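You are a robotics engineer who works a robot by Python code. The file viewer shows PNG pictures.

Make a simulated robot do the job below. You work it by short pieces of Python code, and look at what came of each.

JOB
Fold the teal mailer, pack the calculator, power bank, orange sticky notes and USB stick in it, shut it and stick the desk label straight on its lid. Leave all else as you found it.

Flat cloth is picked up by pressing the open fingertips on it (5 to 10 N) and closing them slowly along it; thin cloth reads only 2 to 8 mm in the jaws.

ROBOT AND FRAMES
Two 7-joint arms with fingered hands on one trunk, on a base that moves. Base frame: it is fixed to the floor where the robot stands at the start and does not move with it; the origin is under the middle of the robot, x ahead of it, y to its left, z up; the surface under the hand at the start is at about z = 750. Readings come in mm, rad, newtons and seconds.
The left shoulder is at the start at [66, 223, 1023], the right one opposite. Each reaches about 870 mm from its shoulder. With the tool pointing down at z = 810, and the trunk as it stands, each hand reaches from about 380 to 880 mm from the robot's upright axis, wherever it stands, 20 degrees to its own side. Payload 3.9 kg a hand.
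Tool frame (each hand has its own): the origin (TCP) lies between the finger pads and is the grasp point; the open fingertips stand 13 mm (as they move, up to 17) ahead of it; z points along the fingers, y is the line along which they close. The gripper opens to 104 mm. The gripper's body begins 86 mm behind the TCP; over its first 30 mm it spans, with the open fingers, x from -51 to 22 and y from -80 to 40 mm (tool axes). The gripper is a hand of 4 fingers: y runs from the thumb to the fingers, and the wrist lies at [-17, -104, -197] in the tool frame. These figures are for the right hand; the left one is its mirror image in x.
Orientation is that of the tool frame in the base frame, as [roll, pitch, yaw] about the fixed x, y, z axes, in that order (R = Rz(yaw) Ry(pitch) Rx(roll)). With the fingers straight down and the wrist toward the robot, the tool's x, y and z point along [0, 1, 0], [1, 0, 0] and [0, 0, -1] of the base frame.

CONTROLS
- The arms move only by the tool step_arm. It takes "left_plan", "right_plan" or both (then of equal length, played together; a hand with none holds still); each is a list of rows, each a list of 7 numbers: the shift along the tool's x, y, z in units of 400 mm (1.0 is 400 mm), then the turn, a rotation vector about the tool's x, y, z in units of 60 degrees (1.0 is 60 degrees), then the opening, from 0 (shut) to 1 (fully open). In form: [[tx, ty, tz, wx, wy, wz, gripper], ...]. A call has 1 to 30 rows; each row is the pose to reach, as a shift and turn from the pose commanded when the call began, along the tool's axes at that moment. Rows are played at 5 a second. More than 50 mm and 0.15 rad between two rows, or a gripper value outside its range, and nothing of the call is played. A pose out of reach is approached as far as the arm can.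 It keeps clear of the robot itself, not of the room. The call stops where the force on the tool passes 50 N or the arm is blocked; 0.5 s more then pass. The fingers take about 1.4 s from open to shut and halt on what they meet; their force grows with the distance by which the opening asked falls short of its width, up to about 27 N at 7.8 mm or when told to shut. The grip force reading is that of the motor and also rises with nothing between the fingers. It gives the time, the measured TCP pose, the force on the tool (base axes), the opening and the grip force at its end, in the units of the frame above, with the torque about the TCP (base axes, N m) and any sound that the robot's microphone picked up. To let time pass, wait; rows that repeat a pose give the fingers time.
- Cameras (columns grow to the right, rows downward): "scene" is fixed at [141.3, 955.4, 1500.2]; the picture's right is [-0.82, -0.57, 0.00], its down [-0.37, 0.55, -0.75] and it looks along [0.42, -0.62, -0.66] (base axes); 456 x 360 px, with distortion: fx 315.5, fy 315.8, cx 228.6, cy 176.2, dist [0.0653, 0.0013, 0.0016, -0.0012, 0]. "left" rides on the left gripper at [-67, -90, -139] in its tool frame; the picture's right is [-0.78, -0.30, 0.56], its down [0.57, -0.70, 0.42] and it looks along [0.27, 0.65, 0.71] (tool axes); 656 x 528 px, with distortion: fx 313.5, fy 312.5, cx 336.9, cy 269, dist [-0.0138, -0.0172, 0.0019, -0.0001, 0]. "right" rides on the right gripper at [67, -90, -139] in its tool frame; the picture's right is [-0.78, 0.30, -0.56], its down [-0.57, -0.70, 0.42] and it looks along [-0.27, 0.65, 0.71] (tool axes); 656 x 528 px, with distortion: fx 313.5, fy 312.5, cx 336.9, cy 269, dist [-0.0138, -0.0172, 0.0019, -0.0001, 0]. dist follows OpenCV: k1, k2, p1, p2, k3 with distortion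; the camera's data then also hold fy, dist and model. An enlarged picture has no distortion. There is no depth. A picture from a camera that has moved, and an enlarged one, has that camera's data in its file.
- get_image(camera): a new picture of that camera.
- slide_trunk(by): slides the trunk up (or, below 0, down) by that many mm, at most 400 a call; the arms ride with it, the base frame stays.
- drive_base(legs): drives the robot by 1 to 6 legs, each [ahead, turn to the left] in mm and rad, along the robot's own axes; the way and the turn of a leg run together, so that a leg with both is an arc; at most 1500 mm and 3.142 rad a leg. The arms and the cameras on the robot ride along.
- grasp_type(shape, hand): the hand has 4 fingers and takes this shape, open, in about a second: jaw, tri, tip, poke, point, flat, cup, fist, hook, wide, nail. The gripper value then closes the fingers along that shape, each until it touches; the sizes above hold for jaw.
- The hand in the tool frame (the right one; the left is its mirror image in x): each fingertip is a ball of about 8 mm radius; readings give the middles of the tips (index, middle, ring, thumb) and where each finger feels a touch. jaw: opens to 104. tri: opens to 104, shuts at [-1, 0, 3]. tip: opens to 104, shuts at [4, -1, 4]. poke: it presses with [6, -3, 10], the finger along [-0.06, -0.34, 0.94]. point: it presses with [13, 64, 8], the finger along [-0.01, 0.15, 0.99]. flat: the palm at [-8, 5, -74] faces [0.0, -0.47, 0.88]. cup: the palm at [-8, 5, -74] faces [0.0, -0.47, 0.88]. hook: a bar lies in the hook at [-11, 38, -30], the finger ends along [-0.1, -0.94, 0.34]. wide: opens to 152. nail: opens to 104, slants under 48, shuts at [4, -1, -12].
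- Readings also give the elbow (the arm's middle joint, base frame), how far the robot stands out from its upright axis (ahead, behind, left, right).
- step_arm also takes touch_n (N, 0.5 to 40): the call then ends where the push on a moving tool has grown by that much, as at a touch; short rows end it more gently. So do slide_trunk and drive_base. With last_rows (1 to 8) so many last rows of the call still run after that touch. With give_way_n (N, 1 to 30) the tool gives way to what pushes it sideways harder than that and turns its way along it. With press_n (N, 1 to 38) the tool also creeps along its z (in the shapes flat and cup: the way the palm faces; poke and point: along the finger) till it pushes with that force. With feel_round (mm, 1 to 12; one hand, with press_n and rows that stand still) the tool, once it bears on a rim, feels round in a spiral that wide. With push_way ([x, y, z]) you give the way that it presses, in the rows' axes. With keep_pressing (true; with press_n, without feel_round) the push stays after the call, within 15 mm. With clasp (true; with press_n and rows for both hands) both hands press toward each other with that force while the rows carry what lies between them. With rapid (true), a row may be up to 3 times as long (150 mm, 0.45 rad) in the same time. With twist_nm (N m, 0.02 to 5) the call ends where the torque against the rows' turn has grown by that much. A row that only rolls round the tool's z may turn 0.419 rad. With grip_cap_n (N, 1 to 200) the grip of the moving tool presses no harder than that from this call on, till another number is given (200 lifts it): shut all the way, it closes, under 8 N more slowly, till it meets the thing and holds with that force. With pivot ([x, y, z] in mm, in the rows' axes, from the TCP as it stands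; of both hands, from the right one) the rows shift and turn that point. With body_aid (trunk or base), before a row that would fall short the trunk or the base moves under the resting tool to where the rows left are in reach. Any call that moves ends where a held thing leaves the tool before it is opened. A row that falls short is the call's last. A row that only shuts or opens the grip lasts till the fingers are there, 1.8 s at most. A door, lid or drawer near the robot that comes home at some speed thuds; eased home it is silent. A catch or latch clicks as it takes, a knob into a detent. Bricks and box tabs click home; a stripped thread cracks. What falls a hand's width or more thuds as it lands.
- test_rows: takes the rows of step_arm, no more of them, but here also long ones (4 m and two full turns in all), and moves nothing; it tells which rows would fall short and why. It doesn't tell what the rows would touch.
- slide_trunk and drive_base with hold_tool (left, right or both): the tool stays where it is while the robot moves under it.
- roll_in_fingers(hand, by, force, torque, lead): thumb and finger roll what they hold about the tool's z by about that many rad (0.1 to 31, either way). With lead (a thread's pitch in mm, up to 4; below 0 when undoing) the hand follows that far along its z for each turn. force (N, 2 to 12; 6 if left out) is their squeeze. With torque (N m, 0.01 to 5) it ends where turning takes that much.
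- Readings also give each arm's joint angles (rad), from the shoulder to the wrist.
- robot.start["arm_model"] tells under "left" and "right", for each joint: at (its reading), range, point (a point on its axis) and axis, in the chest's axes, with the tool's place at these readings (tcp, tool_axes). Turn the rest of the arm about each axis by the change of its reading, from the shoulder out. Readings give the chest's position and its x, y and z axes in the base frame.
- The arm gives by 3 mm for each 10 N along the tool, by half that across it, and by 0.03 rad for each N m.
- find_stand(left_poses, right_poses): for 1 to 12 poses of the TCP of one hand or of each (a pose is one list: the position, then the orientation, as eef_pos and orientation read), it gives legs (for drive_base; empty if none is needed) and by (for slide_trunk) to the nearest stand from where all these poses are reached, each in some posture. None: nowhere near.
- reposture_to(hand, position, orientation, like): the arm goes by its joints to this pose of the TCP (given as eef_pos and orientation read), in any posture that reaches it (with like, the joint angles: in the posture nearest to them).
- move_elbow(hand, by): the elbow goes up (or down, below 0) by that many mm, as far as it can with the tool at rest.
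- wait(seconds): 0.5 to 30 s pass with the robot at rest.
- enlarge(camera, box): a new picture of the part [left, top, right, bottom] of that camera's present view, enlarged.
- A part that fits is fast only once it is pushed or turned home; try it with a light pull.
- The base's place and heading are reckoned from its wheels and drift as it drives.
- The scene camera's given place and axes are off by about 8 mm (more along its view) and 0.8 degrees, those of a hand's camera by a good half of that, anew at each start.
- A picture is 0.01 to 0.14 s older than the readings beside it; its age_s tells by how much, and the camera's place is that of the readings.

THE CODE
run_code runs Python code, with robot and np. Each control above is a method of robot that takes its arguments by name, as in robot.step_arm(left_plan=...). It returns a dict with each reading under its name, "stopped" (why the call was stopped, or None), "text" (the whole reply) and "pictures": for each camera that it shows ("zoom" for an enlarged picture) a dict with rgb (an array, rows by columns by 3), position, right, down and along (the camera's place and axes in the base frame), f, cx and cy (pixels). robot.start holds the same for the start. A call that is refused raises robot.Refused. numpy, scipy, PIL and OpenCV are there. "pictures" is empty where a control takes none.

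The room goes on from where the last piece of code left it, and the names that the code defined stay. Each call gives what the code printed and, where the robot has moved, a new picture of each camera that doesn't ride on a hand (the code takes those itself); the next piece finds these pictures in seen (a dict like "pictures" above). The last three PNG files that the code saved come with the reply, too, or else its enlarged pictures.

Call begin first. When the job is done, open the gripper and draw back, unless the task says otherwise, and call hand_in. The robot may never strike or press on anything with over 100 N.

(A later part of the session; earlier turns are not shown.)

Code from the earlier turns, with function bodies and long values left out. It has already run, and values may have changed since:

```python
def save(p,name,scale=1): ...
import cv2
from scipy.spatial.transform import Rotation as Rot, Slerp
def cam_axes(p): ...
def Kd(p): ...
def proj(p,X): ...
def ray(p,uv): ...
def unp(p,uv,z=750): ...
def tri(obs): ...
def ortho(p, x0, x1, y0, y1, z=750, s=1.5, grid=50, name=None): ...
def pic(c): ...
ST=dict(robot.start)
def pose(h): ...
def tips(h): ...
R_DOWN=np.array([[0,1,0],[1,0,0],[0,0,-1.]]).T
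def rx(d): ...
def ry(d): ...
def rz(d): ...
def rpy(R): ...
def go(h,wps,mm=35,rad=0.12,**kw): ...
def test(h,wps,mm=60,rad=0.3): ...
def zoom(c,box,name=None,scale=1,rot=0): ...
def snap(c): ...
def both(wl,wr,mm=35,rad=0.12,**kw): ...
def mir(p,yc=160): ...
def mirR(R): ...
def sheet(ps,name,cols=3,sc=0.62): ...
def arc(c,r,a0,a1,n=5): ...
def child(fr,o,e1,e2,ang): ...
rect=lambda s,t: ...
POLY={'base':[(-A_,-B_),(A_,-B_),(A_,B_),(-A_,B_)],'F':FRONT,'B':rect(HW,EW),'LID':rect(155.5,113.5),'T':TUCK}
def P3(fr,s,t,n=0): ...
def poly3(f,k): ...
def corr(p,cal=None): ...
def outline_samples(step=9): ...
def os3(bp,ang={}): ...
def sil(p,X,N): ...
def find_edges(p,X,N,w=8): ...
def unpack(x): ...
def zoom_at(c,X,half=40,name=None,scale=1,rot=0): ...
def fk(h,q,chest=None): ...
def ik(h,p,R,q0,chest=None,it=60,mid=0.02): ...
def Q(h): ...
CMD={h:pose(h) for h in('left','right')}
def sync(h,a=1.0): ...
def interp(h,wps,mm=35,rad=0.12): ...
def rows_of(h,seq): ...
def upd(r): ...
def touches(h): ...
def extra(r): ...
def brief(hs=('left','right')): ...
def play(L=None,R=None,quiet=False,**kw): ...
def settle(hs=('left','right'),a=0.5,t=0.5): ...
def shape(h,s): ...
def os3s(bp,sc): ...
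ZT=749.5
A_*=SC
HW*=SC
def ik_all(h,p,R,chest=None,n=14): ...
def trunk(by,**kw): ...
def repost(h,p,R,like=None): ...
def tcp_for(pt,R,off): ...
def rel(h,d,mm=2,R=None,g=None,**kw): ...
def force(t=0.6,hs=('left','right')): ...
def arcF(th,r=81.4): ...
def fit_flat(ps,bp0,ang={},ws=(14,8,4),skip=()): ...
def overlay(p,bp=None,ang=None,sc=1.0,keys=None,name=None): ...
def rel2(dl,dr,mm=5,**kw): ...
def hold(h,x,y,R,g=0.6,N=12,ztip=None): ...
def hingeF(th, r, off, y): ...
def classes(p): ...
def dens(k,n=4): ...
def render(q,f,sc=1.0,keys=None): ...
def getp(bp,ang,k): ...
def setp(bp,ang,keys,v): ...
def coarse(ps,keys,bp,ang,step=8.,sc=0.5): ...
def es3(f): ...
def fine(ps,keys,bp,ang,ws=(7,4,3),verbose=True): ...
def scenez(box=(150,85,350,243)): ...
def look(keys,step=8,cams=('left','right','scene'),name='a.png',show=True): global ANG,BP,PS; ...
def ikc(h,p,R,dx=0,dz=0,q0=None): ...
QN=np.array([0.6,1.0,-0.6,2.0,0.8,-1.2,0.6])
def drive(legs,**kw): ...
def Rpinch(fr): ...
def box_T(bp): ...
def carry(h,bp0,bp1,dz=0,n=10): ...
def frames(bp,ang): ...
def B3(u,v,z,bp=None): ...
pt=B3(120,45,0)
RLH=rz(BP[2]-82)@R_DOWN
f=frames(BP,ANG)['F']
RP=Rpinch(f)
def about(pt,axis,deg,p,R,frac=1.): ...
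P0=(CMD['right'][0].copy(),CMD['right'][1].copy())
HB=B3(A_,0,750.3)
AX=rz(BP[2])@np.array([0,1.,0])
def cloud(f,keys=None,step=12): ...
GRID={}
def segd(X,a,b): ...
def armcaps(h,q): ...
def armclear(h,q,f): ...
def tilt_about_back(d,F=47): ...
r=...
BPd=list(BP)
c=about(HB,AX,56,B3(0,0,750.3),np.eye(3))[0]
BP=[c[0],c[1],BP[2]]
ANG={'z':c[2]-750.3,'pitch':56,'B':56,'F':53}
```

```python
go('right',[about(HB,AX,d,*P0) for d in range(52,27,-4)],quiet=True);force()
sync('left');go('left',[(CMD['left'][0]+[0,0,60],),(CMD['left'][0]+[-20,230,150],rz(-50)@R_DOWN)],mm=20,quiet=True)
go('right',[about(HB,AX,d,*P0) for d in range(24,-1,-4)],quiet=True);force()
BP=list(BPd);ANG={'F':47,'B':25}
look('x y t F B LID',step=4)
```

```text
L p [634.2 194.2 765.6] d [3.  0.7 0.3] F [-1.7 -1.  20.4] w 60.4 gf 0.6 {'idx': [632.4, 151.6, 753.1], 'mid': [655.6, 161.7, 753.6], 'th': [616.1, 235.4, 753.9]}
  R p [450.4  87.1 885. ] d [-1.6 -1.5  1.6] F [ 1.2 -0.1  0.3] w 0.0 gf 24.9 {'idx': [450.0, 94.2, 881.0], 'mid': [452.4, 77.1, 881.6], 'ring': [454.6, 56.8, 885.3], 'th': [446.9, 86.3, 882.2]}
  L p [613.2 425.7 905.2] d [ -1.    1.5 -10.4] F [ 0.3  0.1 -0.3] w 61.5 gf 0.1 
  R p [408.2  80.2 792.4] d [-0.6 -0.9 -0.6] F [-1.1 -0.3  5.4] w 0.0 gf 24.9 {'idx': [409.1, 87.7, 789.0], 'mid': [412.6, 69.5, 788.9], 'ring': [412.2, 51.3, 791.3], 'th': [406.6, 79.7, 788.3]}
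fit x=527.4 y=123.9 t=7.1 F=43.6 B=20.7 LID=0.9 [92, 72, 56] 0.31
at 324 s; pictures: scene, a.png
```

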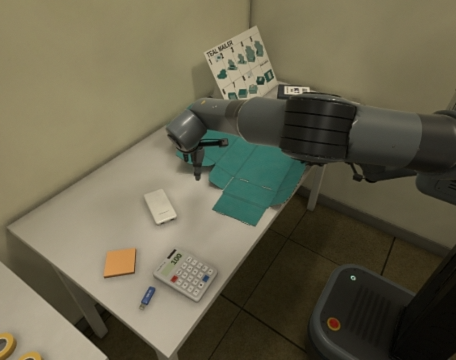

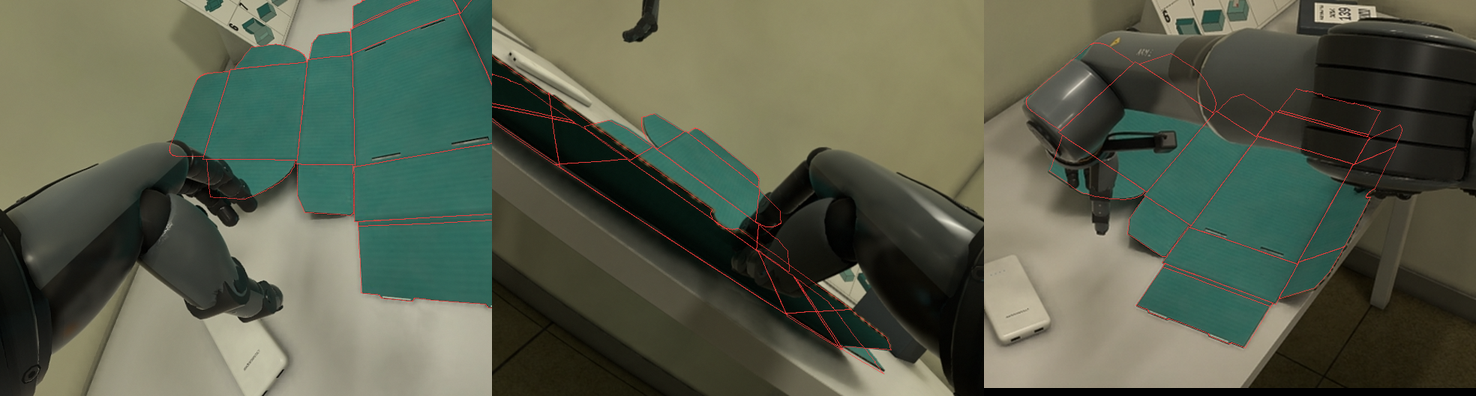

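```python
settle(['left'],1.0)
rel('right',[0,0,1.5],quiet=True)
BPn=[503,158,21]
go('right',carry('right',BP,BPn,1.5,14),quiet=True);BP=BPn
rel('right',[0,0,-1.5],quiet=True)
go('right',[(None,None,0.35)],grip_cap_n=200,quiet=True)
p,R=CMD['right'];go('right',[(p-R[:,2]*60,),(p-R[:,2]*60+[30,-90,70],rz(55)@R_DOWN)],mm=15,quiet=True)
shape('right','flat');shape('left','flat')
r=upd(robot.move_elbow(hand='left',by=-120));settle(a=1)
TIPR=np.array(ST['right_fingertips']);TIPL=np.array(ST['left_fingertips'])
look('x y t F B LID',step=4);print(ST['left_elbow'],ST['right_elbow'])
```

```text
fit x=508.2 y=148.7 t=16.1 F=42.3 B=20.6 LID=0.4 [98, 124, 116] 0.34
[222.2, 611.7, 1137.9] [122.5, -313.7, 1290.3]
at 339 s; pictures: scene, a.png
```

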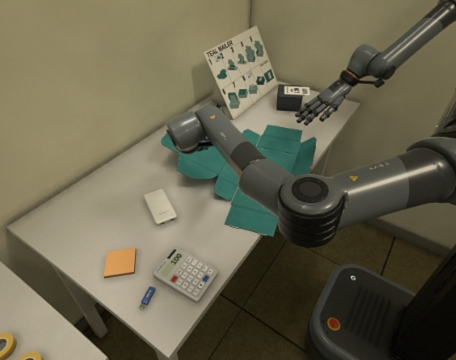

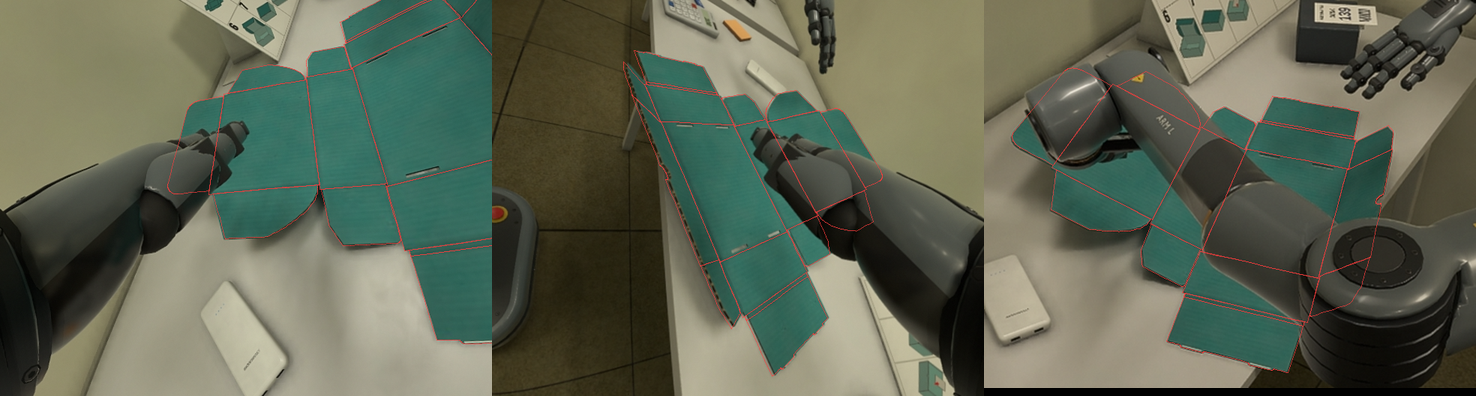

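```python
def handcaps(h,p,R,shape_,tp=None):
    sx=1 if h=='right' else -1;tp=np.array(ST[h+'_fingertips'] if tp is None else tp,float)*[sx,1,1]
    C=[];mcp=[np.array(v,float) for v in((10,30,-72),(-12,33,-71),(-34,28,-73))]
    for m in mcp:C.append(('palm',m,np.array([-17+(m[0]+12)*.6,-40,-122]),15))
    if shape_=='flat':
        for n,m,t in zip(('idx','mid','ring'),mcp,tp):C.append((n,m,t+[0,1,-2],9.5))
        C+=[('th',np.array([34,0,-78.]),tp[3],10.5),('th0',np.array([34,0,-78.]),np.array([8,-35,-108.]),18)]
    else:
        for n,m,t in zip(('idx','mid','ring'),mcp,tp):
            if t[2]<-35:C+=[(n,m,np.array([m[0],30,-27.]),10),(n,np.array([m[0],30,-27.]),np.array([t[0],3,-25.]),10),(n,np.array([t[0],3,-25.]),t,9)]
            else:
                d=t-m;L=np.linalg.norm(d);nn=np.array([0,d[2],-d[1]])/L;b=np.sqrt(max(0,47**2-(L/2)**2))*.8;k=m+d*.55+nn*b
                C+=[(n,m,k,10),(n,k,t,9)]
        t=tp[3]
        if shape_ in('point','poke'):C+=[('th',np.array([22,-15,-68.]),t,11),('th0',np.array([22,-15,-68.]),np.array([8,-35,-108.]),18)]
        else:
            m=np.array([6,-30+t[1]*.35,-62.]);d=t-m;L=np.linalg.norm(d);nn=np.array([0,-d[2],d[1]])/L;k=m+d*.55+nn*np.sqrt(max(0,34**2-(L/2)**2))*.8
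            C+=[('th',m,k,11.5),('th',k,t,9.5),('th0',m,np.array([0,-35,-108.]),18)]
    C+=[('flange',np.array([-17,-52,-129.]),np.array([-17,-62,-141.]),36),('wrist',np.array([-17,-85,-172.]),np.array([-17,-104,-197.]),50),('cam',np.array([67,-90,-139.]),np.array([67,-92,-145.]),22)]
    return [(n,p+R@(a*[sx,1,1]),p+R@(b*[sx,1,1]),r) for n,a,b,r in C]
def clear(caps,f,keys=None,top=4,table=True):
    X,nm=cloud(f,keys);o={}
    for n,a,b,r_ in caps:
        d=segd(X,a,b)-r_;i=d.argmin();c=(d[i],nm[i])
        if table and min(a[2],b[2])-r_-ZT<c[0]-2 and max(a[0],b[0])>380:c=(min(a[2],b[2])-r_-ZT,'table')
        if n not in o or c[0]<o[n][0]:o[n]=c
    return ' '.join(f'{n}:{d:.0f}({k})' for n,(d,k) in sorted(o.items(),key=lambda a:a[1][0])[:top])
def backpose(th,v=146,gap=0.):
    Rb=rz(BP[2]);roll=np.clip((th-21)*.75,0,80);yaw=np.interp(th,[21,70],[-76,-88])
    R=Rb@ry(-roll)@rz(yaw)@ry(-14)@R_DOWN
    fb=frames(BP,{'B':th})['B']
    p=tcp_for(P3(fb,168,v,-25),R,TIPL[0])
    X,nm=cloud(frames(BP,{'B':th}),['DL','LID'])
    for i in range(6):
        d=min((segd(X,a,b)-r_).min() for n,a,b,r_ in handcaps('left',p,R,'flat',TIPL));p=p+fb[3]*(d-gap-.8)
    return p,R
RRH=rz(BP[2]+70)@ry(4)@R_DOWN;pH=tcp_for(B3(-15,-45,758),RRH,TIPR[1])
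q=Q('left')
for th in(21,40,60,80,100,118,125):
    p,R=backpose(th);q,e,m,el=ik('left',p,R,q);f=frames(BP,{'B':th,'F':42})
    print(th,p,round(e),round(m,2),clear(handcaps('left',p,R,'flat'),f),'| R',clear(handcaps('right',pH,RRH,'flat'),f,['B','BR','DR','LID','F','FR'],2))
```

```text
21 [680.8 441.3 731.7] 21 0.45 th:1(DL) idx:5(DL) mid:11(table) palm:18(DL) | R mid:1(table) ring:6(table)
40 [681.4 441.6 786.9] 0 0.92 th:1(DL) idx:8(DL) palm:19(DL) mid:20(DL) | R mid:1(table) ring:6(table)
60 [663.1 435.7 842.7] 0 1.0 th:1(DL) idx:11(DL) palm:20(DL) mid:23(DL) | R mid:1(table) ring:6(table)
80 [624.9 424.1 886.4] 0 0.73 th:1(DL) idx:13(DL) palm:21(DL) mid:27(DL) | R mid:1(table) ring:6(table)
100 [574.4 409.5 910.8] 0 0.42 th:1(DL) idx:15(DL) palm:23(DL) mid:31(DL) | R mid:1(table) ring:6(table)
118 [524.9 395.2 916.2] 0 0.25 th:1(DL) idx:17(DL) palm:24(DL) mid:34(DL) | R mid:1(table) ring:6(table)
125 [505.9 389.7 914.1] 0 0.25 th:1(DL) idx:18(DL) palm:24(DL) mid:35(DL) | R wrist:-5(DR) mid:1(table)
at 339 s; pictures: none, as the robot has not moved
```

```python
def backpose(th,v=146,gap=0.):
    Rb=rz(BP[2]);roll=np.clip(th-8,0,100);yaw=np.interp(th,[21,70],[-70,-88])
    R=Rb@ry(-roll)@rz(yaw)@ry(-14)@R_DOWN
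    fb=frames(BP,{'B':th})['B']
    p=tcp_for(P3(fb,164,v,-25),R,TIPL[0])
    X,nm=cloud(frames(BP,{'B':th}),['DL','LID'])
    for i in range(6):
        d=min((segd(X,a,b)-r_).min() for n,a,b,r_ in handcaps('left',p,R,'flat',TIPL));p=p+fb[3]*(d-gap-.8)
    return p,R
RRH=rz(BP[2]+60)@ry(4)@R_DOWN;pH=tcp_for(B3(-12,-45,758),RRH,TIPR[1])
q=Q('left')
for th in(21,40,60,80,100,118,125):
    p,R=backpose(th);q,e,m,el=ik('left',p,R,q);f=frames(BP,{'B':th,'F':42})
    print(th,p,round(e),round(m,2),clear(handcaps('left',p,R,'flat'),f),'| R',clear(handcaps('right',pH,RRH,'flat'),f,['B','BR','DR','LID','F','FR'],2,False),'|',armclear('left',q,f))
p,R=backpose(21,gap=10);ev=rz(BP[2])@np.array([0,1.,0])
W=[(p+ev*65+[0,0,100],R),(p+ev*65,R),(p,R)]
test('left',W+[backpose(t) for t in(40,60,80,100,118)])
go('right',[(pH+[0,0,80],RRH),(pH+[0,0,12],RRH)],mm=20,quiet=True);settle(['right'])
rel('right',[0,0,-20],mm=2,touch_n=3,quiet=True)
go('right',[(None,)]*8,press_n=16,keep_pressing=True,push_way=list(CMD['right'][1].T@[0,0,-1.]),quiet=True);force(hs=['right'])
```

```text
21 [677.5 439.4 732.4] 0 0.93 idx:1(DL) th:3(DL) mid:9(DL) ring:13(DL) | R th:19(F) th0:24(F) | fore:194(IL) fore2:154(IL) wrist:101(DL) cam:62(IL)
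40 [682.2 441.8 792.5] 0 1.13 idx:1(DL) th:3(DL) mid:7(DL) ring:10(DL) | R th:19(F) th0:24(F) | fore:205(IL) fore2:161(DL) wrist:102(DL) cam:82(IL)
60 [664.5 436.3 856.3] 0 0.9 idx:1(DL) th:4(DL) mid:6(DL) ring:10(DL) | R th:19(F) th0:24(F) | fore:224(IL) fore2:160(DL) wrist:101(DL) cam:104(IL)
80 [622.7 423.5 905.8] 0 0.6 idx:1(DL) th:4(DL) mid:5(DL) ring:10(DL) | R th:19(F) th0:24(F) | fore:255(IL) fore2:158(DL) wrist:99(DL) cam:112(IL)
100 [565.6 407.  932.2] 0 0.4 idx:1(DL) th:4(DL) mid:5(DL) ring:10(DL) | R th:19(F) th0:24(F) | fore:246(IL) fore2:163(DL) wrist:99(DL) cam:98(IL)
118 [514.5 392.2 930.5] 0 0.13 th:1(DL) idx:3(DL) mid:11(DL) palm:17(DL) | R th:19(F) th0:24(F) | fore:244(FL) fore2:167(DL) wrist:97(DL) cam:83(IL)
125 [498.7 387.6 925. ] 0 0.09 th:1(DL) idx:7(DL) mid:17(DL) palm:19(DL) | R wrist:13(DR) th:19(F) | fore:251(FL) fore2:167(DL) wrist:96(DL) cam:78(IL)
every row is in reach
left fingertips at the last pose, as now bent (base frame): [[497.0, 296.0, 907.0], [502.0, 290.0, 936.0], [487.0, 294.0, 962.0], [478.0, 335.0, 879.0]]
t 344.3 STOP: stopped in row 8 (right hand): the force on the tool changed by as much as was asked; the commanded pose now l 
  R p [472.7   1.5 746.2] d [0. 0. 0.] F [0.1 0.  0.9] w 96.0 gf 0.1 {'mid': [509.6, 102.2, 753.0]}
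  R p [473.6   3.4 737.6] d [ 0.   0.2 -0.3] F [-1.1 -1.6 15.1] w 0.1 gf 0.0 {'mid': [510.3, 106.3, 752.2]}
at 347 s; pictures: scene
```

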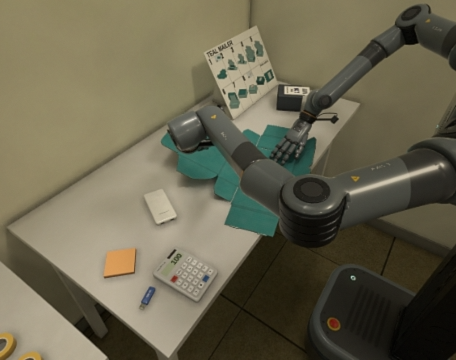

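```python
look('x y t F B LID',step=0,show=False)
p,R=backpose(21,gap=9);ev=rz(BP[2])@np.array([0,1.,0])
go('left',[(p+ev*70+[0,0,100],R)],mm=25,quiet=True);go('left',[(p+ev*70+[0,0,3],R)],mm=12,quiet=True);settle(['left'])
r=go('left',[(p,R)],mm=6,touch_n=4);print(tips('left'))
if not r['bad']:
    go('left',[backpose(t) for t in range(21,61,3)],quiet=True);force()
    ANG['B']=58
look('x y t F B LID DL',step=3)
```

```text
fit x=507.0 y=149.8 t=16.0 F=43.5 B=20.4 LID=0.7 [107, 49, 99] 0.31
t 355.6  
  L p [680.5 439.5 722.3] d [ 0.4 -1.7 -1. ] F [ 0.2  0.2 -0.1] w 96.1 gf 0.1 
[[707.1 357.6 770. ]
 [735.7 366.  770.3]
 [752.4 387.9 784. ]
 [660.2 377.2 773.5]]
  L p [664.7 437.6 854.5] d [ 1.   0.4 -1.8] F [1.3 0.1 0.4] w 0.0 gf 0.0 {'idx': [612.5, 372.2, 894.7]}
  R p [474.8   5.4 739.9] d [1.2 2.2 2. ] F [-0.1  0.9 16.4] w 0.1 gf 0.2 {'mid': [510.5, 105.4, 753.8]}
fit x=508.6 y=149.8 t=15.8 F=46.7 B=51.5 LID=5.0 DL=15.3 [75, 54, 128] 0.42
at 359 s; pictures: scene, a.png
```

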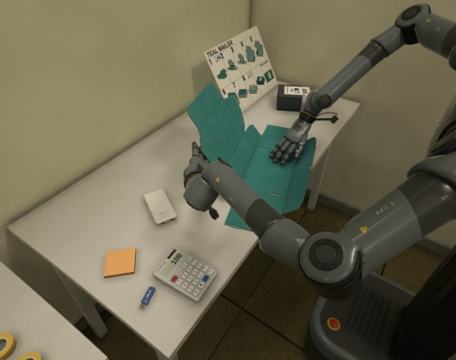

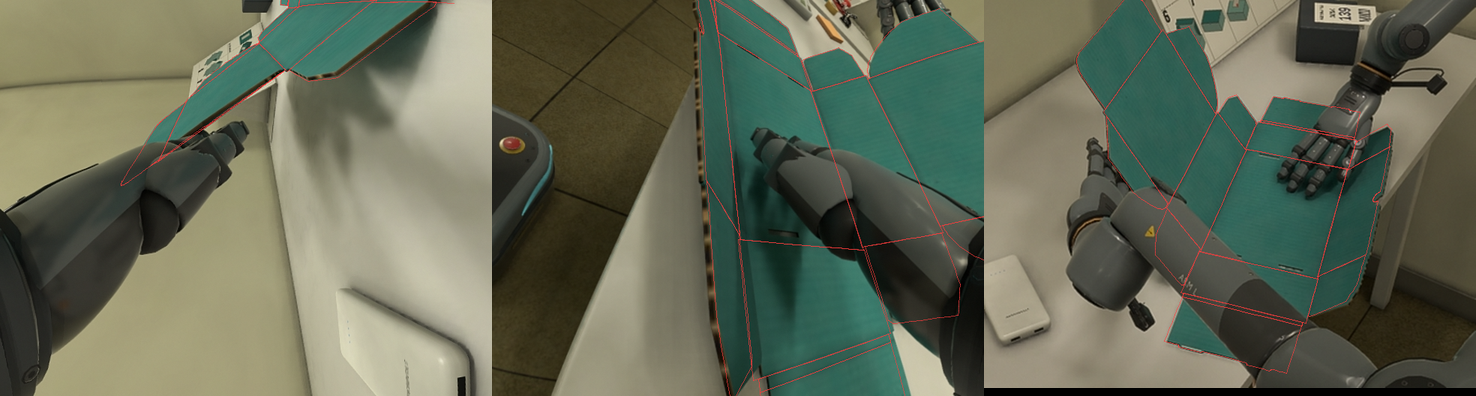

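```python
go('left',[backpose(t) for t in range(63,97,3)],quiet=True);force()
ANG['B']=86;look('x y t F B LID DL',step=3,show=False)
go('left',[backpose(t) for t in range(99,121,3)],quiet=True);force()
ANG['B']=110;look('x y t F B LID DL',step=3);print(np.round(Q('left'),2).tolist())
```

```text
L p [579.8 411.7 928.4] d [ 0.3  0.6 -0.2] F [0.6 0.8 0.6] w 0.0 gf 0.1 {'mid': [515.0, 345.1, 942.8]}
  R p [475.    6.2 741. ] d [1.4 3.  3.1] F [ 0.9  0.5 16.1] w 0.1 gf 0.0 {'mid': [511.3, 106.7, 754.1]}
fit x=508.5 y=149.2 t=15.9 F=47.0 B=86.4 LID=6.8 DL=14.8 [90, 45, 109] 0.55
  L p [511.7 390.8 930.5] d [ 0.2 -0.5  1.3] F [0.1 0.8 0. ] w 0.0 gf 0.1 {'mid': [446.0, 324.6, 927.4]}
  R p [475.    6.2 740.9] d [1.4 3.  3. ] F [ 0.1  0.5 15.7] w 0.1 gf 0.1 {'mid': [511.8, 106.8, 754.6]}
fit x=507.8 y=148.6 t=15.8 F=47.4 B=106.0 LID=9.9 DL=14.4 [84, 53, 238] 0.36
[-0.34, 0.49, 0.05, 2.2, 1.88, -0.47, -2.96]
at 366 s; pictures: scene, a.png
```

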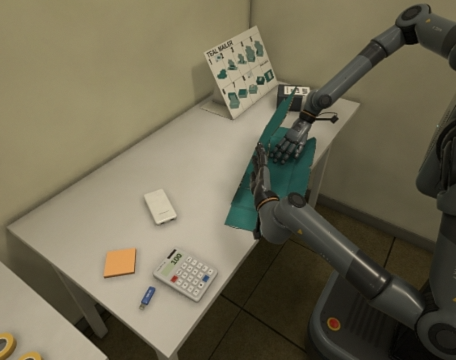

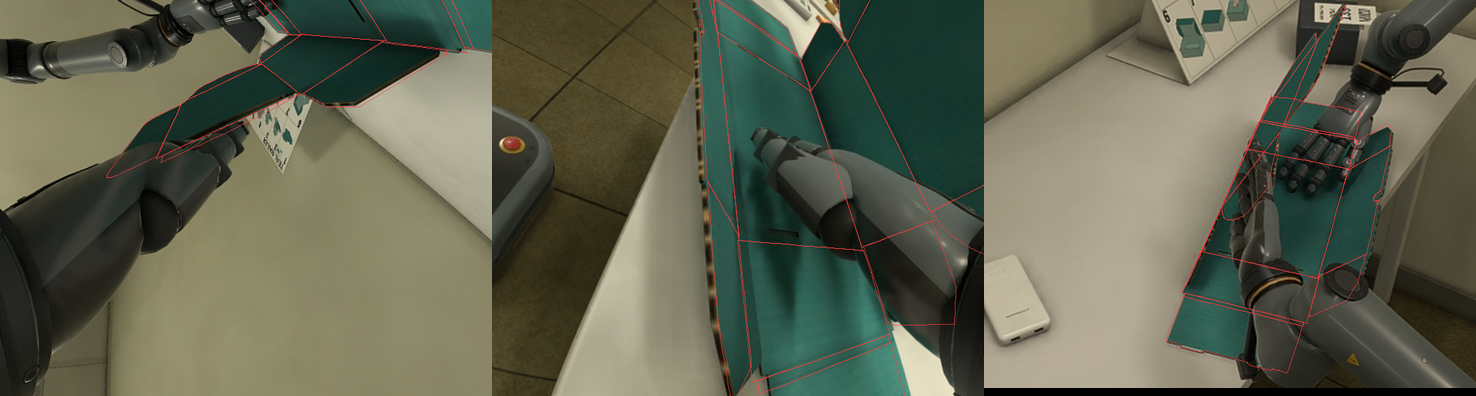

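```python
go('left',[backpose(t) for t in range(116,63,-4)],quiet=True);force()
ANG.update(B=78,LID=0,DL=0);look('x y t F B LID DL',step=3)
```

```text
L p [659.6 431.  867.8] d [ 0.1 -2.3 -0.4] F [ 0.4 -0.6 -0.8] w 0.0 gf 0.0 
  R p [474.9   6.  740.7] d [1.3 2.8 2.8] F [ 0.   0.  16.5] w 0.1 gf 0.1 {'mid': [510.9, 107.2, 755.1]}
fit x=507.2 y=149.3 t=15.8 F=43.8 B=65.4 LID=2.1 DL=5.3 [88, 43, 127] 0.29
at 370 s; pictures: scene, a.png
```

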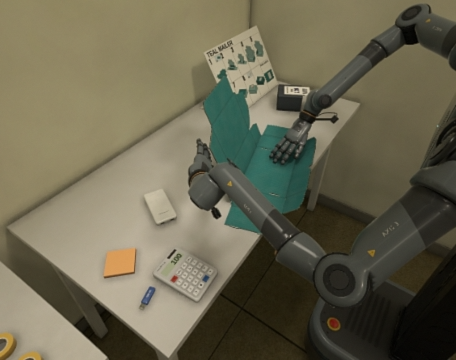

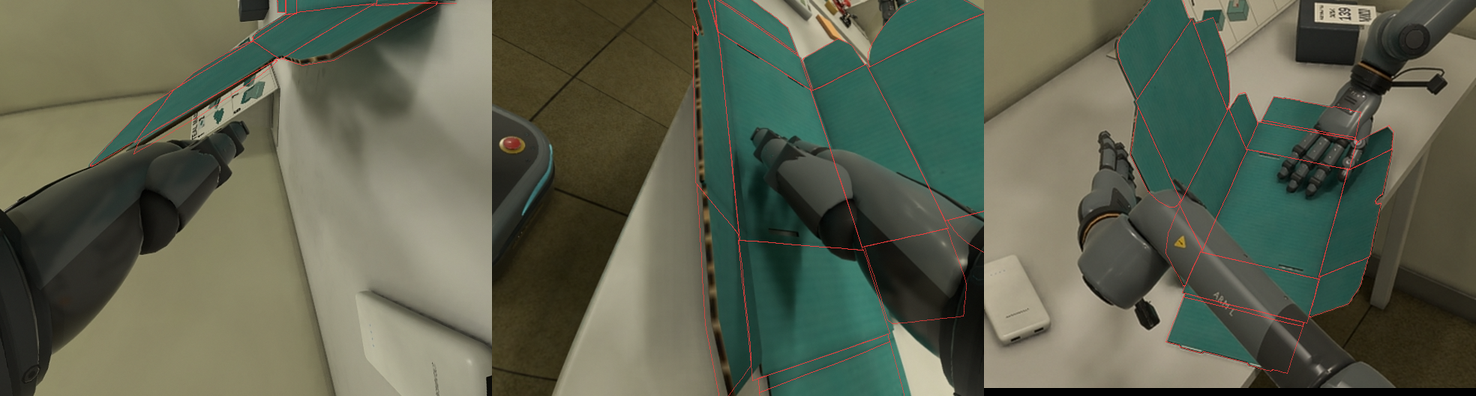

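```python
def pushpose(h,R,tipoff,pt,f,keys,nrm,shape_,tp,gap=0.):
    p=tcp_for(pt-nrm*70,R,tipoff);X,nm=cloud(f,keys)
    for i in range(10):
        d=min((segd(X,a,b)-r_).min() for n,a,b,r_ in handcaps(h,p,R,shape_,tp));p=p+nrm*(d-gap-.8)
    return p
def backpose2(th,v=85,gap=0.,s=135,lid=0):
    Rb=rz(BP[2]);yaw=np.interp(th,[65,100],[-80,-88]);roll=np.interp(th,[65,130],[0,30])
    R=Rb@ry(roll)@rz(yaw)@ry(-14)@R_DOWN
    f=frames(BP,{'B':th,'LID':lid});fl=f['LID']
    return pushpose('left',R,TIPL[0],P3(fl,s-HW,v),f,['DL','LID','B','BL'],fl[3],'flat',TIPL,gap),R
RRH=rz(BP[2]+82)@ry(-6)@R_DOWN;pH=tcp_for(B3(-22,-70,755),RRH,TIPR[1])
print(ik('right',pH,RRH,Q('right'))[1:])
q=QN
for th in(65,80,100,118,131):
    p,R=backpose2(th,lid=8*(th>90));q,e,m,el=ik('left',p,R,q);f=frames(BP,{'B':th,'F':44,'LID':8*(th>90)})
    print(th,p,round(e),round(m,2),clear(handcaps('left',p,R,'flat'),f),'| R',clear(handcaps('right',pH,RRH,'flat'),f,['B','BR','DR','LID','T','F','FR'],3,False),'|',armclear('left',q,f))
```

```text
(np.float64(6.682024143960978e-13), 0.8786374792930864, array([ 231.4, -247.2, 1043.1]))
65 [650.8 368.9 800.3] 0 0.95 th0:1(DL) th:8(DL) palm:24(DL) idx:35(DL) | R th:10(F) th0:20(FR) idx:24(F) | fore:218(IL) fore2:72(DL) wrist:40(DL) cam:81(DL)
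80 [609.8 357.1 828.5] 0 0.8 th0:1(DL) th:8(DL) palm:31(DL) idx:37(DL) | R th:10(F) th0:20(FR) idx:24(F) | fore:228(IL) fore2:84(DL) wrist:52(DL) cam:80(DL)
100 [532.9 334.4 841.3] 0 0.71 th:1(DL) th0:6(DL) idx:16(LID) palm:31(DL) | R th:10(F) th0:20(FR) idx:24(F) | fore:222(DL) fore2:109(DL) wrist:72(DL) cam:84(DL)
118 [476.1 318.3 825.7] 0 0.71 th:1(DL) idx:4(LID) th0:11(DL) mid:18(LID) | R th:10(F) th0:20(FR) idx:24(F) | fore:227(DL) fore2:124(DL) wrist:74(DL) cam:91(DL)
131 [446.1 309.8 809.3] 0 0.7 idx:3(LID) mid:9(LID) th:9(DL) ring:17(LID) | R th:10(F) palm:14(DR) flange:18(DR) | fore:222(IL) fore2:139(DL) wrist:77(DL) cam:101(DL)
at 370 s; pictures: none, as the robot has not moved
```

```python
ev=rz(BP[2])@np.array([0,1.,0])
p,R=backpose2(65,gap=14)
go('left',[(CMD['left'][0]+ev*60+[10,0,-10],)],mm=15,quiet=True)
go('left',[(p+ev*125+[-25,0,30],R)],mm=20,quiet=True);print(np.round(Q('left'),2).tolist())
rel('right',[0,0,45],mm=10,quiet=True);settle(a=1)
go('right',[(pH+[0,0,45],RRH),(pH+[0,0,16],RRH)],mm=15,quiet=True);settle(['right'])
rel('right',[0,0,-22],mm=2,touch_n=3,quiet=True)
go('right',[(None,)]*8,press_n=20,keep_pressing=True,push_way=list(CMD['right'][1].T@[0,0,-1.]),quiet=True);force(hs=['right'])
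look('x y t F B LID DL',step=0,show=False)
p,R=backpose2(65,gap=10)
r=go('left',[(p+ev*110,R),(p,R)],mm=8,touch_n=4)
look('x y t F B LID DL',step=0)
```

```text
[0.61, 0.91, -0.36, 1.15, 1.81, -1.22, -1.2]
t 380.9 STOP: stopped in row 10 (right hand): the force on the tool changed by as much as was asked; the commanded pose now  
  R p [509.7 -28.9 725.5] d [0. 0. 0.] F [0.3 0.8 2.5] w 0.1 gf 0.1 {'mid': [506.6, 75.3, 751.8]}
  R p [511.2 -27.6 718. ] d [0.2 0.2 0.4] F [-1.2 -2.7 20. ] w 0.4 gf 0.0 {'idx': [481.5, 59.5, 753.2], 'mid': [507.9, 75.3, 753.4], 'ring': [536.4, 68.7, 752.8]}
fit x=508.0 y=151.1 t=15.5 F=42.5 B=66.5 LID=-0.0 DL=7.6 [61, 63, 110] 0.34
t 390.0  
  L p [659.6 373.2 799. ] d [-1.7  0.8  3. ] F [0.  0.2 0.4] w 0.0 gf 0.1 
fit x=506.4 y=148.9 t=15.9 F=43.9 B=65.9 LID=-0.1 DL=5.5 [45, 42, 123] 0.32
at 390 s; pictures: scene, a.png
```

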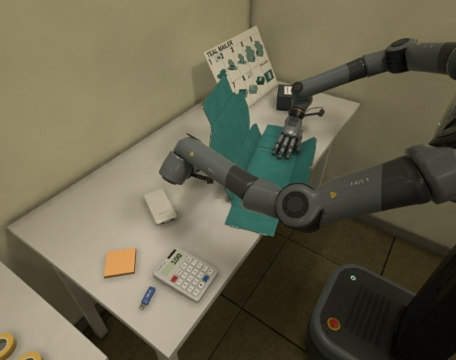

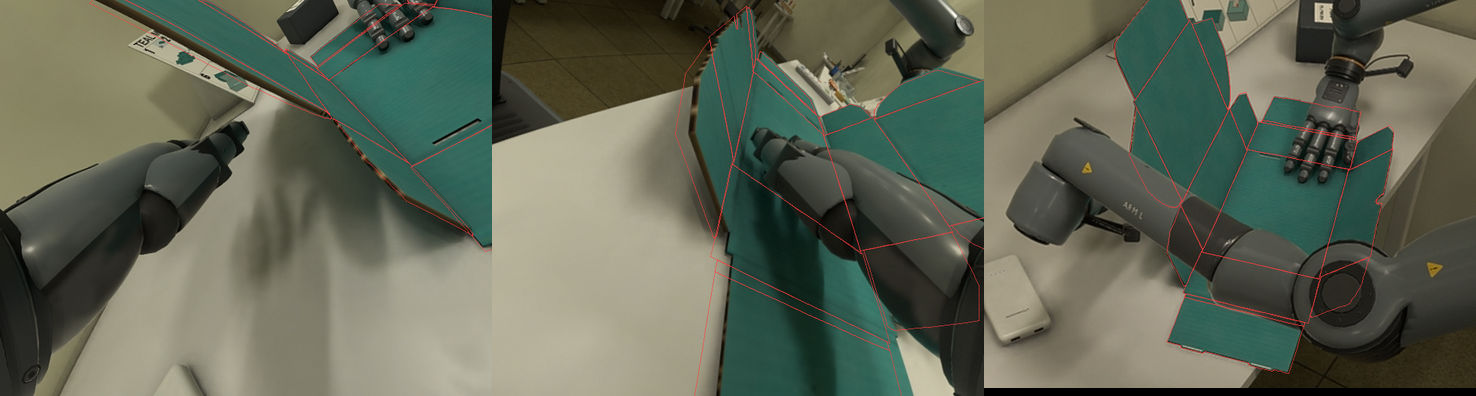

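```python
lidf=lambda t:float(np.interp(t,[65,105],[0,8]))
go('left',[backpose2(t,lid=lidf(t)) for t in range(66,106,3)],quiet=True);force()
ANG.update(B=104,LID=8);look('x y t F B LID DL',step=2,show=False)
go('left',[backpose2(t,lid=lidf(t)) for t in range(108,127,3)],quiet=True);force()
ANG.update(B=126,LID=8);look('x y t F B LID DL',step=2)
```

```text
L p [513.9 329.6 840.8] d [-1.9  0.   1.7] F [0.5 0.7 1. ] w 0.0 gf 0.0 {'th': [498.9, 275.6, 904.3]}
  R p [510.2 -25.6 719.5] d [-0.8  2.2  1.9] F [-0.9 -0.5 21.7] w 95.9 gf 0.1 {'idx': [481.0, 61.0, 752.2], 'mid': [506.2, 75.6, 753.2]}
fit x=507.2 y=149.4 t=15.9 F=42.7 B=105.8 LID=6.2 DL=7.2 [156, 43, 183] 0.3
  L p [453.4 313.2 815.5] d [-0.5  1.   1.8] F [0.8 0.4 0.2] w 96.1 gf 0.1 {'th': [449.8, 261.1, 882.5]}
  R p [510.1 -25.6 719.6] d [-0.9  2.2  2. ] F [-1.3 -0.5 20.8] w 95.9 gf 0.1 {'idx': [480.2, 60.9, 752.6], 'mid': [507.0, 75.7, 752.9]}
fit x=506.9 y=148.9 t=15.9 F=43.4 B=124.4 LID=8.4 DL=6.2 [57, 46, 140] 0.3
at 396 s; pictures: scene, a.png
```

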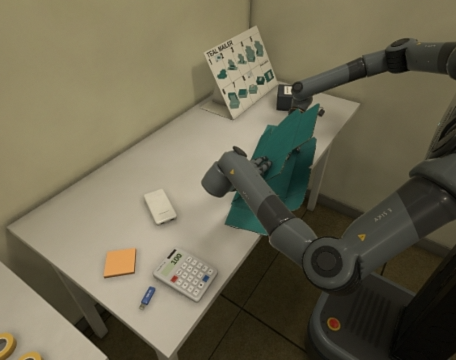

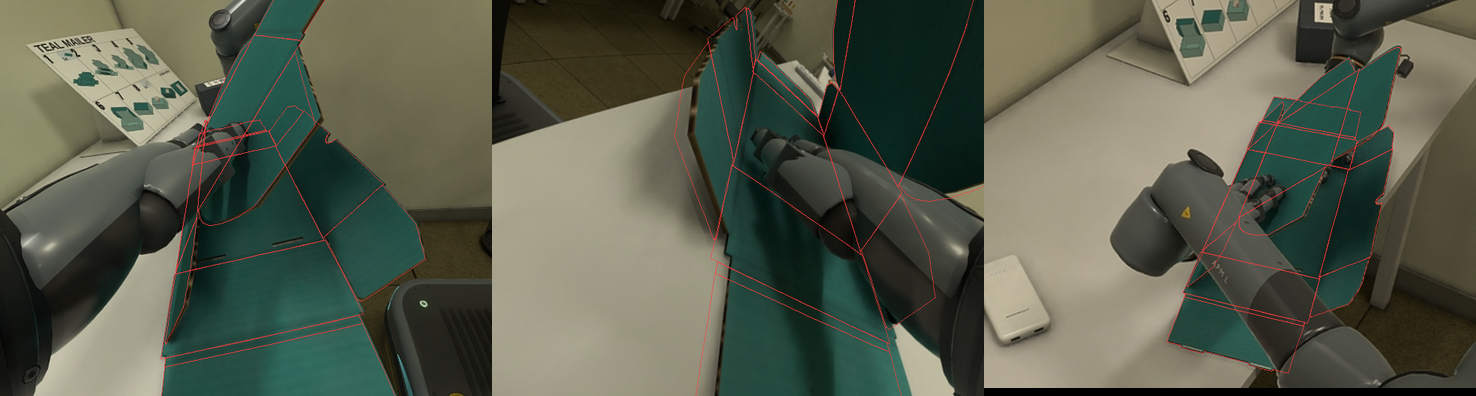

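```python
go('left',[backpose2(t,lid=8) for t in (128,130,131)],quiet=True);force(3)
ANG.update(B=129);look('x y t F B LID DL',step=0,show=False)
go('left',[backpose2(t,lid=lidf(t)) for t in range(126,69,-4)],quiet=True);force(1)
ANG.update(B=88,LID=0);look('x y t F B LID DL',step=2)
```

```text
L p [444.3 310.1 811.1] d [-1.1  0.8  1.8] F [ 0.5 -0.3  0.5] w 0.0 gf 0.0 {'idx': [475.1, 228.0, 853.7]}
  R p [511.3 -25.5 719.6] d [0.3 2.3 2. ] F [-0.7 -0.6 20.8] w 95.9 gf 0.1 {'idx': [481.6, 61.2, 752.9], 'mid': [508.0, 76.4, 753.1]}
fit x=506.6 y=148.5 t=16.1 F=43.7 B=127.6 LID=8.7 DL=6.1 [59, 45, 138] 0.27
  L p [634.5 364.8 813.5] d [-1.8 -0.2  1. ] F [-0.3  0.3  1.1] w 96.0 gf 0.0 
  R p [511.3 -25.3 719.6] d [0.3 2.5 2. ] F [-1.1  0.9 20.3] w 95.9 gf 0.1 {'idx': [482.3, 61.5, 752.9], 'mid': [508.5, 76.0, 752.5]}
fit x=506.6 y=148.4 t=16.0 F=43.7 B=101.3 LID=4.0 DL=6.8 [109, 53, 134] 0.33
at 405 s; pictures: scene, a.png
```

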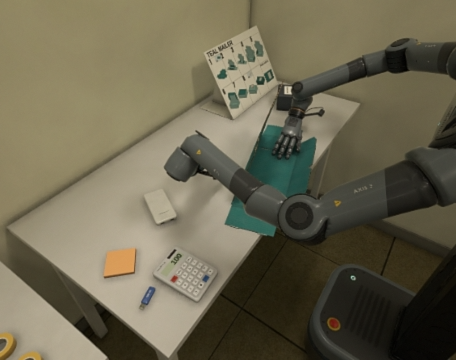

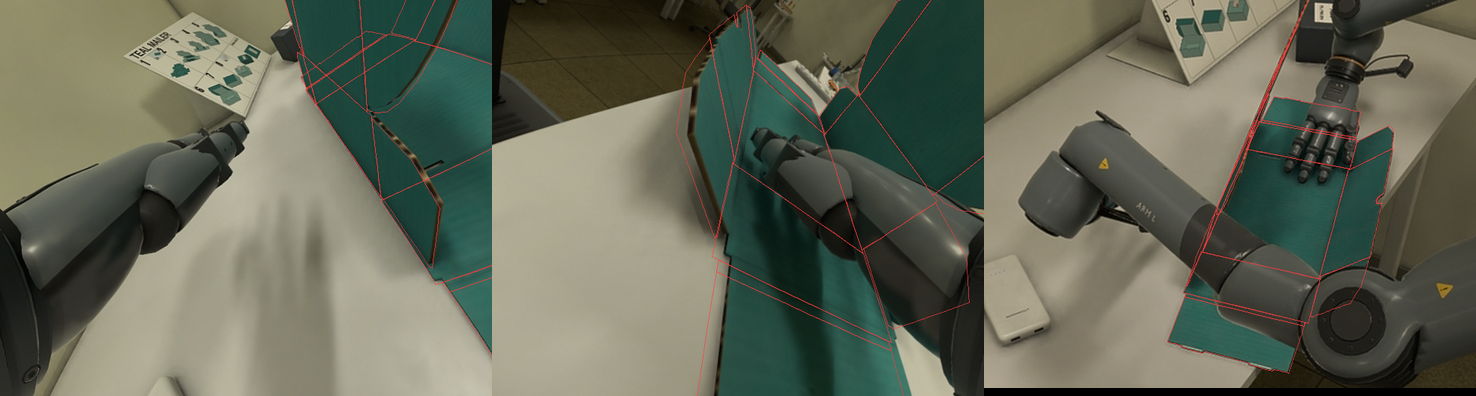

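```python
def backpose3(th,v=85,gap=0.,s=135,lid=0):
    R=rz(BP[2]-82)@ry(-10)@R_DOWN
    f=frames(BP,{'B':th,'LID':lid,'DL':4});fl=f['LID']
    return pushpose('left',R,TIPL[2],P3(fl,s-HW,v),f,['DL','LID','B','BL'],-fl[3],'flat',TIPL,gap),R
p,R=backpose3(101,gap=12,lid=4)
go('left',[(CMD['left'][0]+ev*125,),(p+ev*135,R)],mm=20,quiet=True)
r=go('left',[(p,R)],mm=10,touch_n=4)
go('left',[backpose3(t,lid=np.interp(t,[66,101],[-4,4])) for t in list(range(101,66,-4))+[66]],quiet=True);force(2.5)
ANG.update(B=66,LID=-4);look('x y t F B LID DL',step=2,show=False)
go('left',[backpose3(t,lid=2) for t in range(72,109,6)],quiet=True);force(1)
ANG.update(B=90,LID=2);look('x y t F B LID DL',step=2)
```

```text
t 414.8  
  L p [436.1 305.5 836.3] d [-1.1 -0.2  1.8] F [-0.7 -0.2 -1.1] w 96.0 gf 0.1 
  L p [534.5 334.  837.3] d [-2.3 -0.2  2. ] F [-0.2  0.1  0.3] w 96.0 gf 0.0 
  R p [511.  -25.5 720.9] d [0.  2.3 3.3] F [-1.3 -1.8 21.5] w 0.0 gf 0.1 {'mid': [507.4, 75.7, 753.8]}
fit x=506.7 y=148.3 t=15.8 F=44.0 B=65.6 LID=1.0 DL=4.0 [125, 60, 119] 0.32
  L p [429.5 301.9 833.1] d [-2.1 -2.1  2. ] F [-0.2 -0.5 -0.3] w 96.0 gf 0.1 
  R p [511.  -25.5 720.7] d [0.  2.3 3.1] F [-0.6 -1.7 19.6] w 0.0 gf 0.0 {'mid': [507.4, 75.7, 754.3]}
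fit x=507.8 y=148.1 t=16.0 F=42.7 B=75.1 LID=-0.9 DL=6.3 [87, 65, 147] 0.34
at 423 s; pictures: scene, a.png
```

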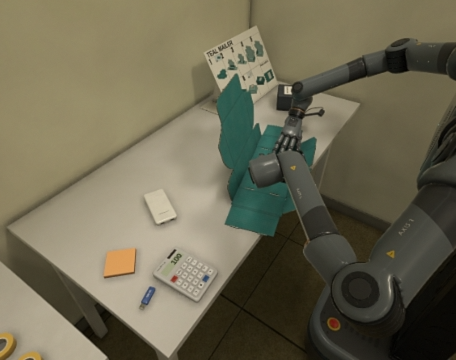

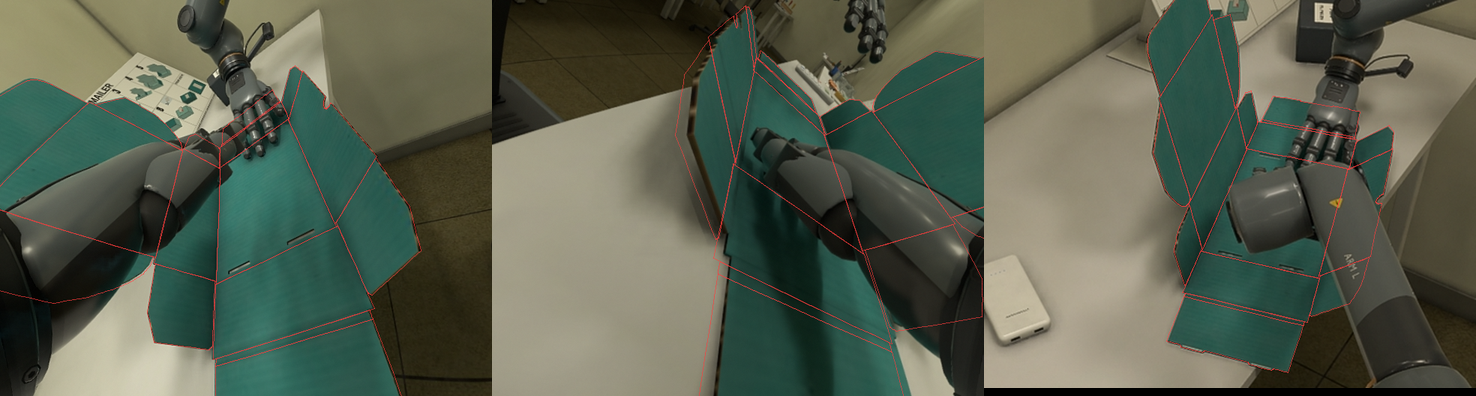

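```python
p,R=backpose2(75,gap=14)
go('left',[(CMD['left'][0]+ev*135,),(p+ev*125+[-20,0,15],R)],mm=20,quiet=True)
r=go('left',[(p+ev*110,R),(p,R)],mm=10,touch_n=4)
go('left',[backpose2(t,lid=lidf(t)) for t in list(range(76,117,4))+[118]],quiet=True);force(3,hs=['left'])
ANG.update(B=116,LID=8);look('x y t F B LID DL',step=2,show=False)
go('left',[backpose2(t,lid=lidf(t)) for t in range(114,73,-4)],quiet=True);force(1,hs=['left'])
ANG.update(B=90,LID=2);look('x y t F B LID DL',step=2,show=False)
force(10,hs=[]);look('x y t F B LID DL',step=0)
```

```text
t 432.8  
  L p [637.3 366.1 820.1] d [-0.7  1.6  3.1] F [-0.2 -0.5 -0.4] w 96.0 gf 0.0 
  L p [475.4 315.2 827. ] d [-0.8 -1.9  1.3] F [0.3 1.  1.2] w 96.0 gf 0.0 {'th': [467.0, 262.2, 892.4]}
fit x=506.6 y=148.7 t=16.0 F=43.7 B=118.8 LID=5.2 DL=5.9 [81, 43, 125] 0.19
  L p [623.8 361.4 824.9] d [-0.9 -0.2  3.8] F [0.5 0.2 0. ] w 96.0 gf 0.0 
fit x=506.4 y=148.1 t=16.0 F=43.8 B=91.2 LID=3.9 DL=6.4 [134, 55, 132] 0.34
fit x=506.5 y=148.1 t=16.0 F=43.7 B=91.5 LID=3.5 DL=6.2 [132, 56, 133] 0.34
at 452 s; pictures: scene, a.png
```

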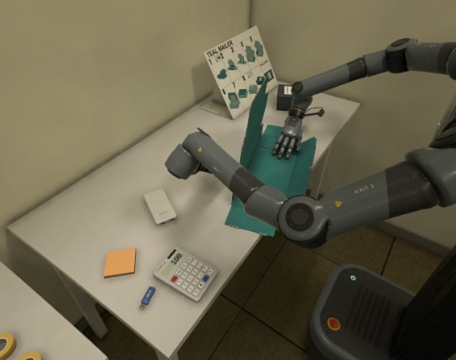

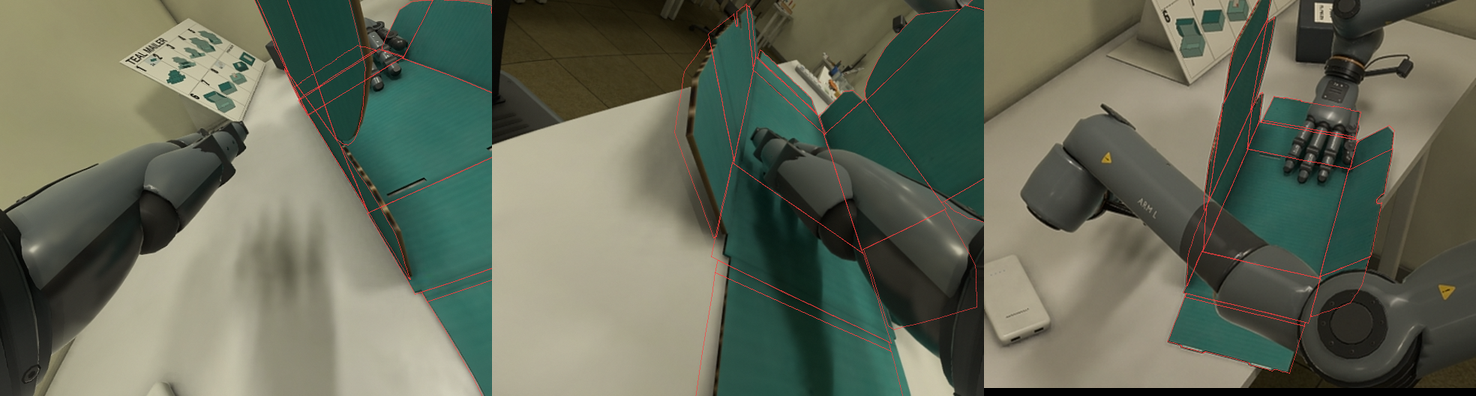

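```python
def hold_flat(h,u,v,yaw,N=22,tilt=-6,zup=45):
    R=rz(BP[2]+yaw)@ry(tilt)@R_DOWN;tp=TIPR if h=='right' else TIPL
    p=tcp_for(B3(u,v,758),R,tp[1])
    go(h,[(p+[0,0,zup],R),(p+[0,0,11],R)],mm=15,quiet=True);settle([h])
    r=go(h,[(CMD[h][0]+[0,0,-20],)],mm=2,touch_n=3,quiet=True)
    go(h,[(None,)]*8,press_n=N,keep_pressing=True,push_way=list(CMD[h][1].T@[0,0,-1.]),quiet=True);force(hs=[h])
go('left',[(CMD['left'][0]+ev*135,),(B3(-40,330,900),rz(BP[2]-60)@R_DOWN)],mm=20,quiet=True)
shape('left','nail');go('left',[(None,None,0.45)],quiet=True)
rel('right',[0,0,40],mm=10,quiet=True);settle(a=1)
hold_flat('right',22,-45,88,N=25)
TNL=np.array(ST['left_fingertips'])
look('x y t F B LID',step=0,show=False)
RH=rz(BP[2]-30)@ry(-28)@R_DOWN
def frontpose(th,gap=0):
    f=frames(BP,{**ANG,'F':th})['F'];return tcp_for(P3(f,63,15,-8.5-gap),RH,TNL[3]),RH
q=Q('left')
for th in(43,70,90,117):
    p,R=frontpose(th);q,e,m,el=ik('left',p,R,q);f=frames(BP,{**ANG,'F':th})
    print(th,round(e),round(m,2),clear(handcaps('left',p,R,'nail'),f),'| R',clear(handcaps('right',*pose('right'),'flat'),f,['B','BR','DR','LID','F','FR'],3,False))
p,R=frontpose(43,12);eu=rz(BP[2])@np.array([1.,0,0])
W=[(p-eu*40+[0,0,110],R),(p-eu*35,R),(p,R)]
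test('left',W+[frontpose(t) for t in(70,90,117)]);
```

```text
t 466.2 STOP: stopped in row 9 (right hand): the force on the tool changed by as much as was asked; the commanded pose now l 
  R p [554.6   7.2 726.2] d [0. 0. 0.] F [-0.2 -0.1  2.2] w 0.0 gf 0.0 {'mid': [541.3, 110.8, 752.8]}
  R p [553.8  11.6 716.6] d [0.  0.1 1.8] F [ 0.8 -3.9 27.2] w 0.0 gf 0.1 {'idx': [515.1, 94.0, 752.7], 'mid': [540.2, 112.5, 753.1], 'ring': [570.0, 108.6, 753.3]}
fit x=508.1 y=145.6 t=16.1 F=42.1 B=92.5 LID=1.4 [110, 26, 151] 0.33
43 0 0.63 th:-1(F) th0:12(F) mid:20(F) ring:27(F) | R ring:23(B) palm:25(BR) flange:30(BR)
70 0 0.59 th:-1(F) mid:15(F) th0:18(F) ring:22(F) | R ring:23(B) palm:25(BR) flange:30(BR)
90 0 0.6 th:-1(F) mid:11(F) ring:18(F) th0:25(F) | R ring:23(B) palm:25(BR) flange:30(BR)
117 0 0.66 th:-1(F) mid:9(F) ring:16(F) idx:22(F) | R th0:10(FR) th:17(FR) ring:23(B)
left hand would fall short: row 4, 5, 6, 7, 8, 9, 10, 11, 12 (row 4: joint 1, 2, 4 at its end (1 is at the shoulder); short by 23.0 mm and 0.052 rad; another posture of the arm reaches the last pose; with body_aid the robot looks for a place from which the rows are in reach)
left fingertips at the last pose, as now bent (base frame): [[496.0, 121.0, 840.0], [456.0, 152.0, 854.0], [455.0, 172.0, 859.0], [444.0, 143.0, 811.0]]
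at 469 s; pictures: scene, 566_zoom.png
```

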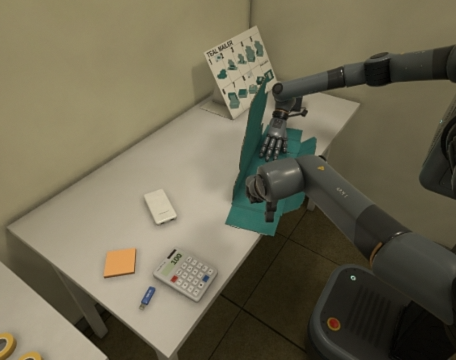

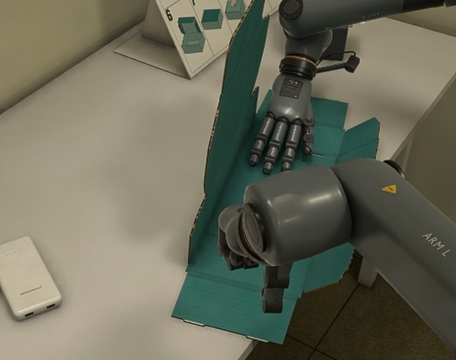

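```python
print(np.round(Q('left'),2).tolist(),ST['left_elbow'])
p,R=frontpose(43,12)
pa=B3(-120,230,900)
q,e,m,el=ik('left',pa,R,QN);print(np.round(q,2).tolist(),e,m,el)
q2,e,m,el=ik('left',p-eu*35,R,q);print(np.round(q2,2).tolist(),e,m,el)
pa=CMD['left'][0]+[0,30,30];Ra=rz(-30)@R_DOWN
q,e,m,el=ik('left',pa,Ra,QN);print(np.round(q,2).tolist(),e,m,el)
```

```text
[-0.62, 1.52, 0.33, 2.41, 1.48, -0.75, -0.16] [-5.0, 673.6, 1168.0]
[-0.62, 1.38, -0.48, 2.51, -0.79, -0.72, 1.66] 61.0309790164856 0.0 [ -43.4  660.7 1119.8]
[0.02, 0.42, -1.2, 1.91, -0.92, -1.03, 1.35] 8.007861475892107e-13 0.6007511568902713 [ 48.8 476.2 897. ]
[-0.76, 1.44, 0.52, 2.44, 1.35, -0.82, 0.1] 3.626253194497418e-13 0.0711775003784707 [ -36.1  667.4 1166.2]
at 469 s; pictures: none, as the robot has not moved
```

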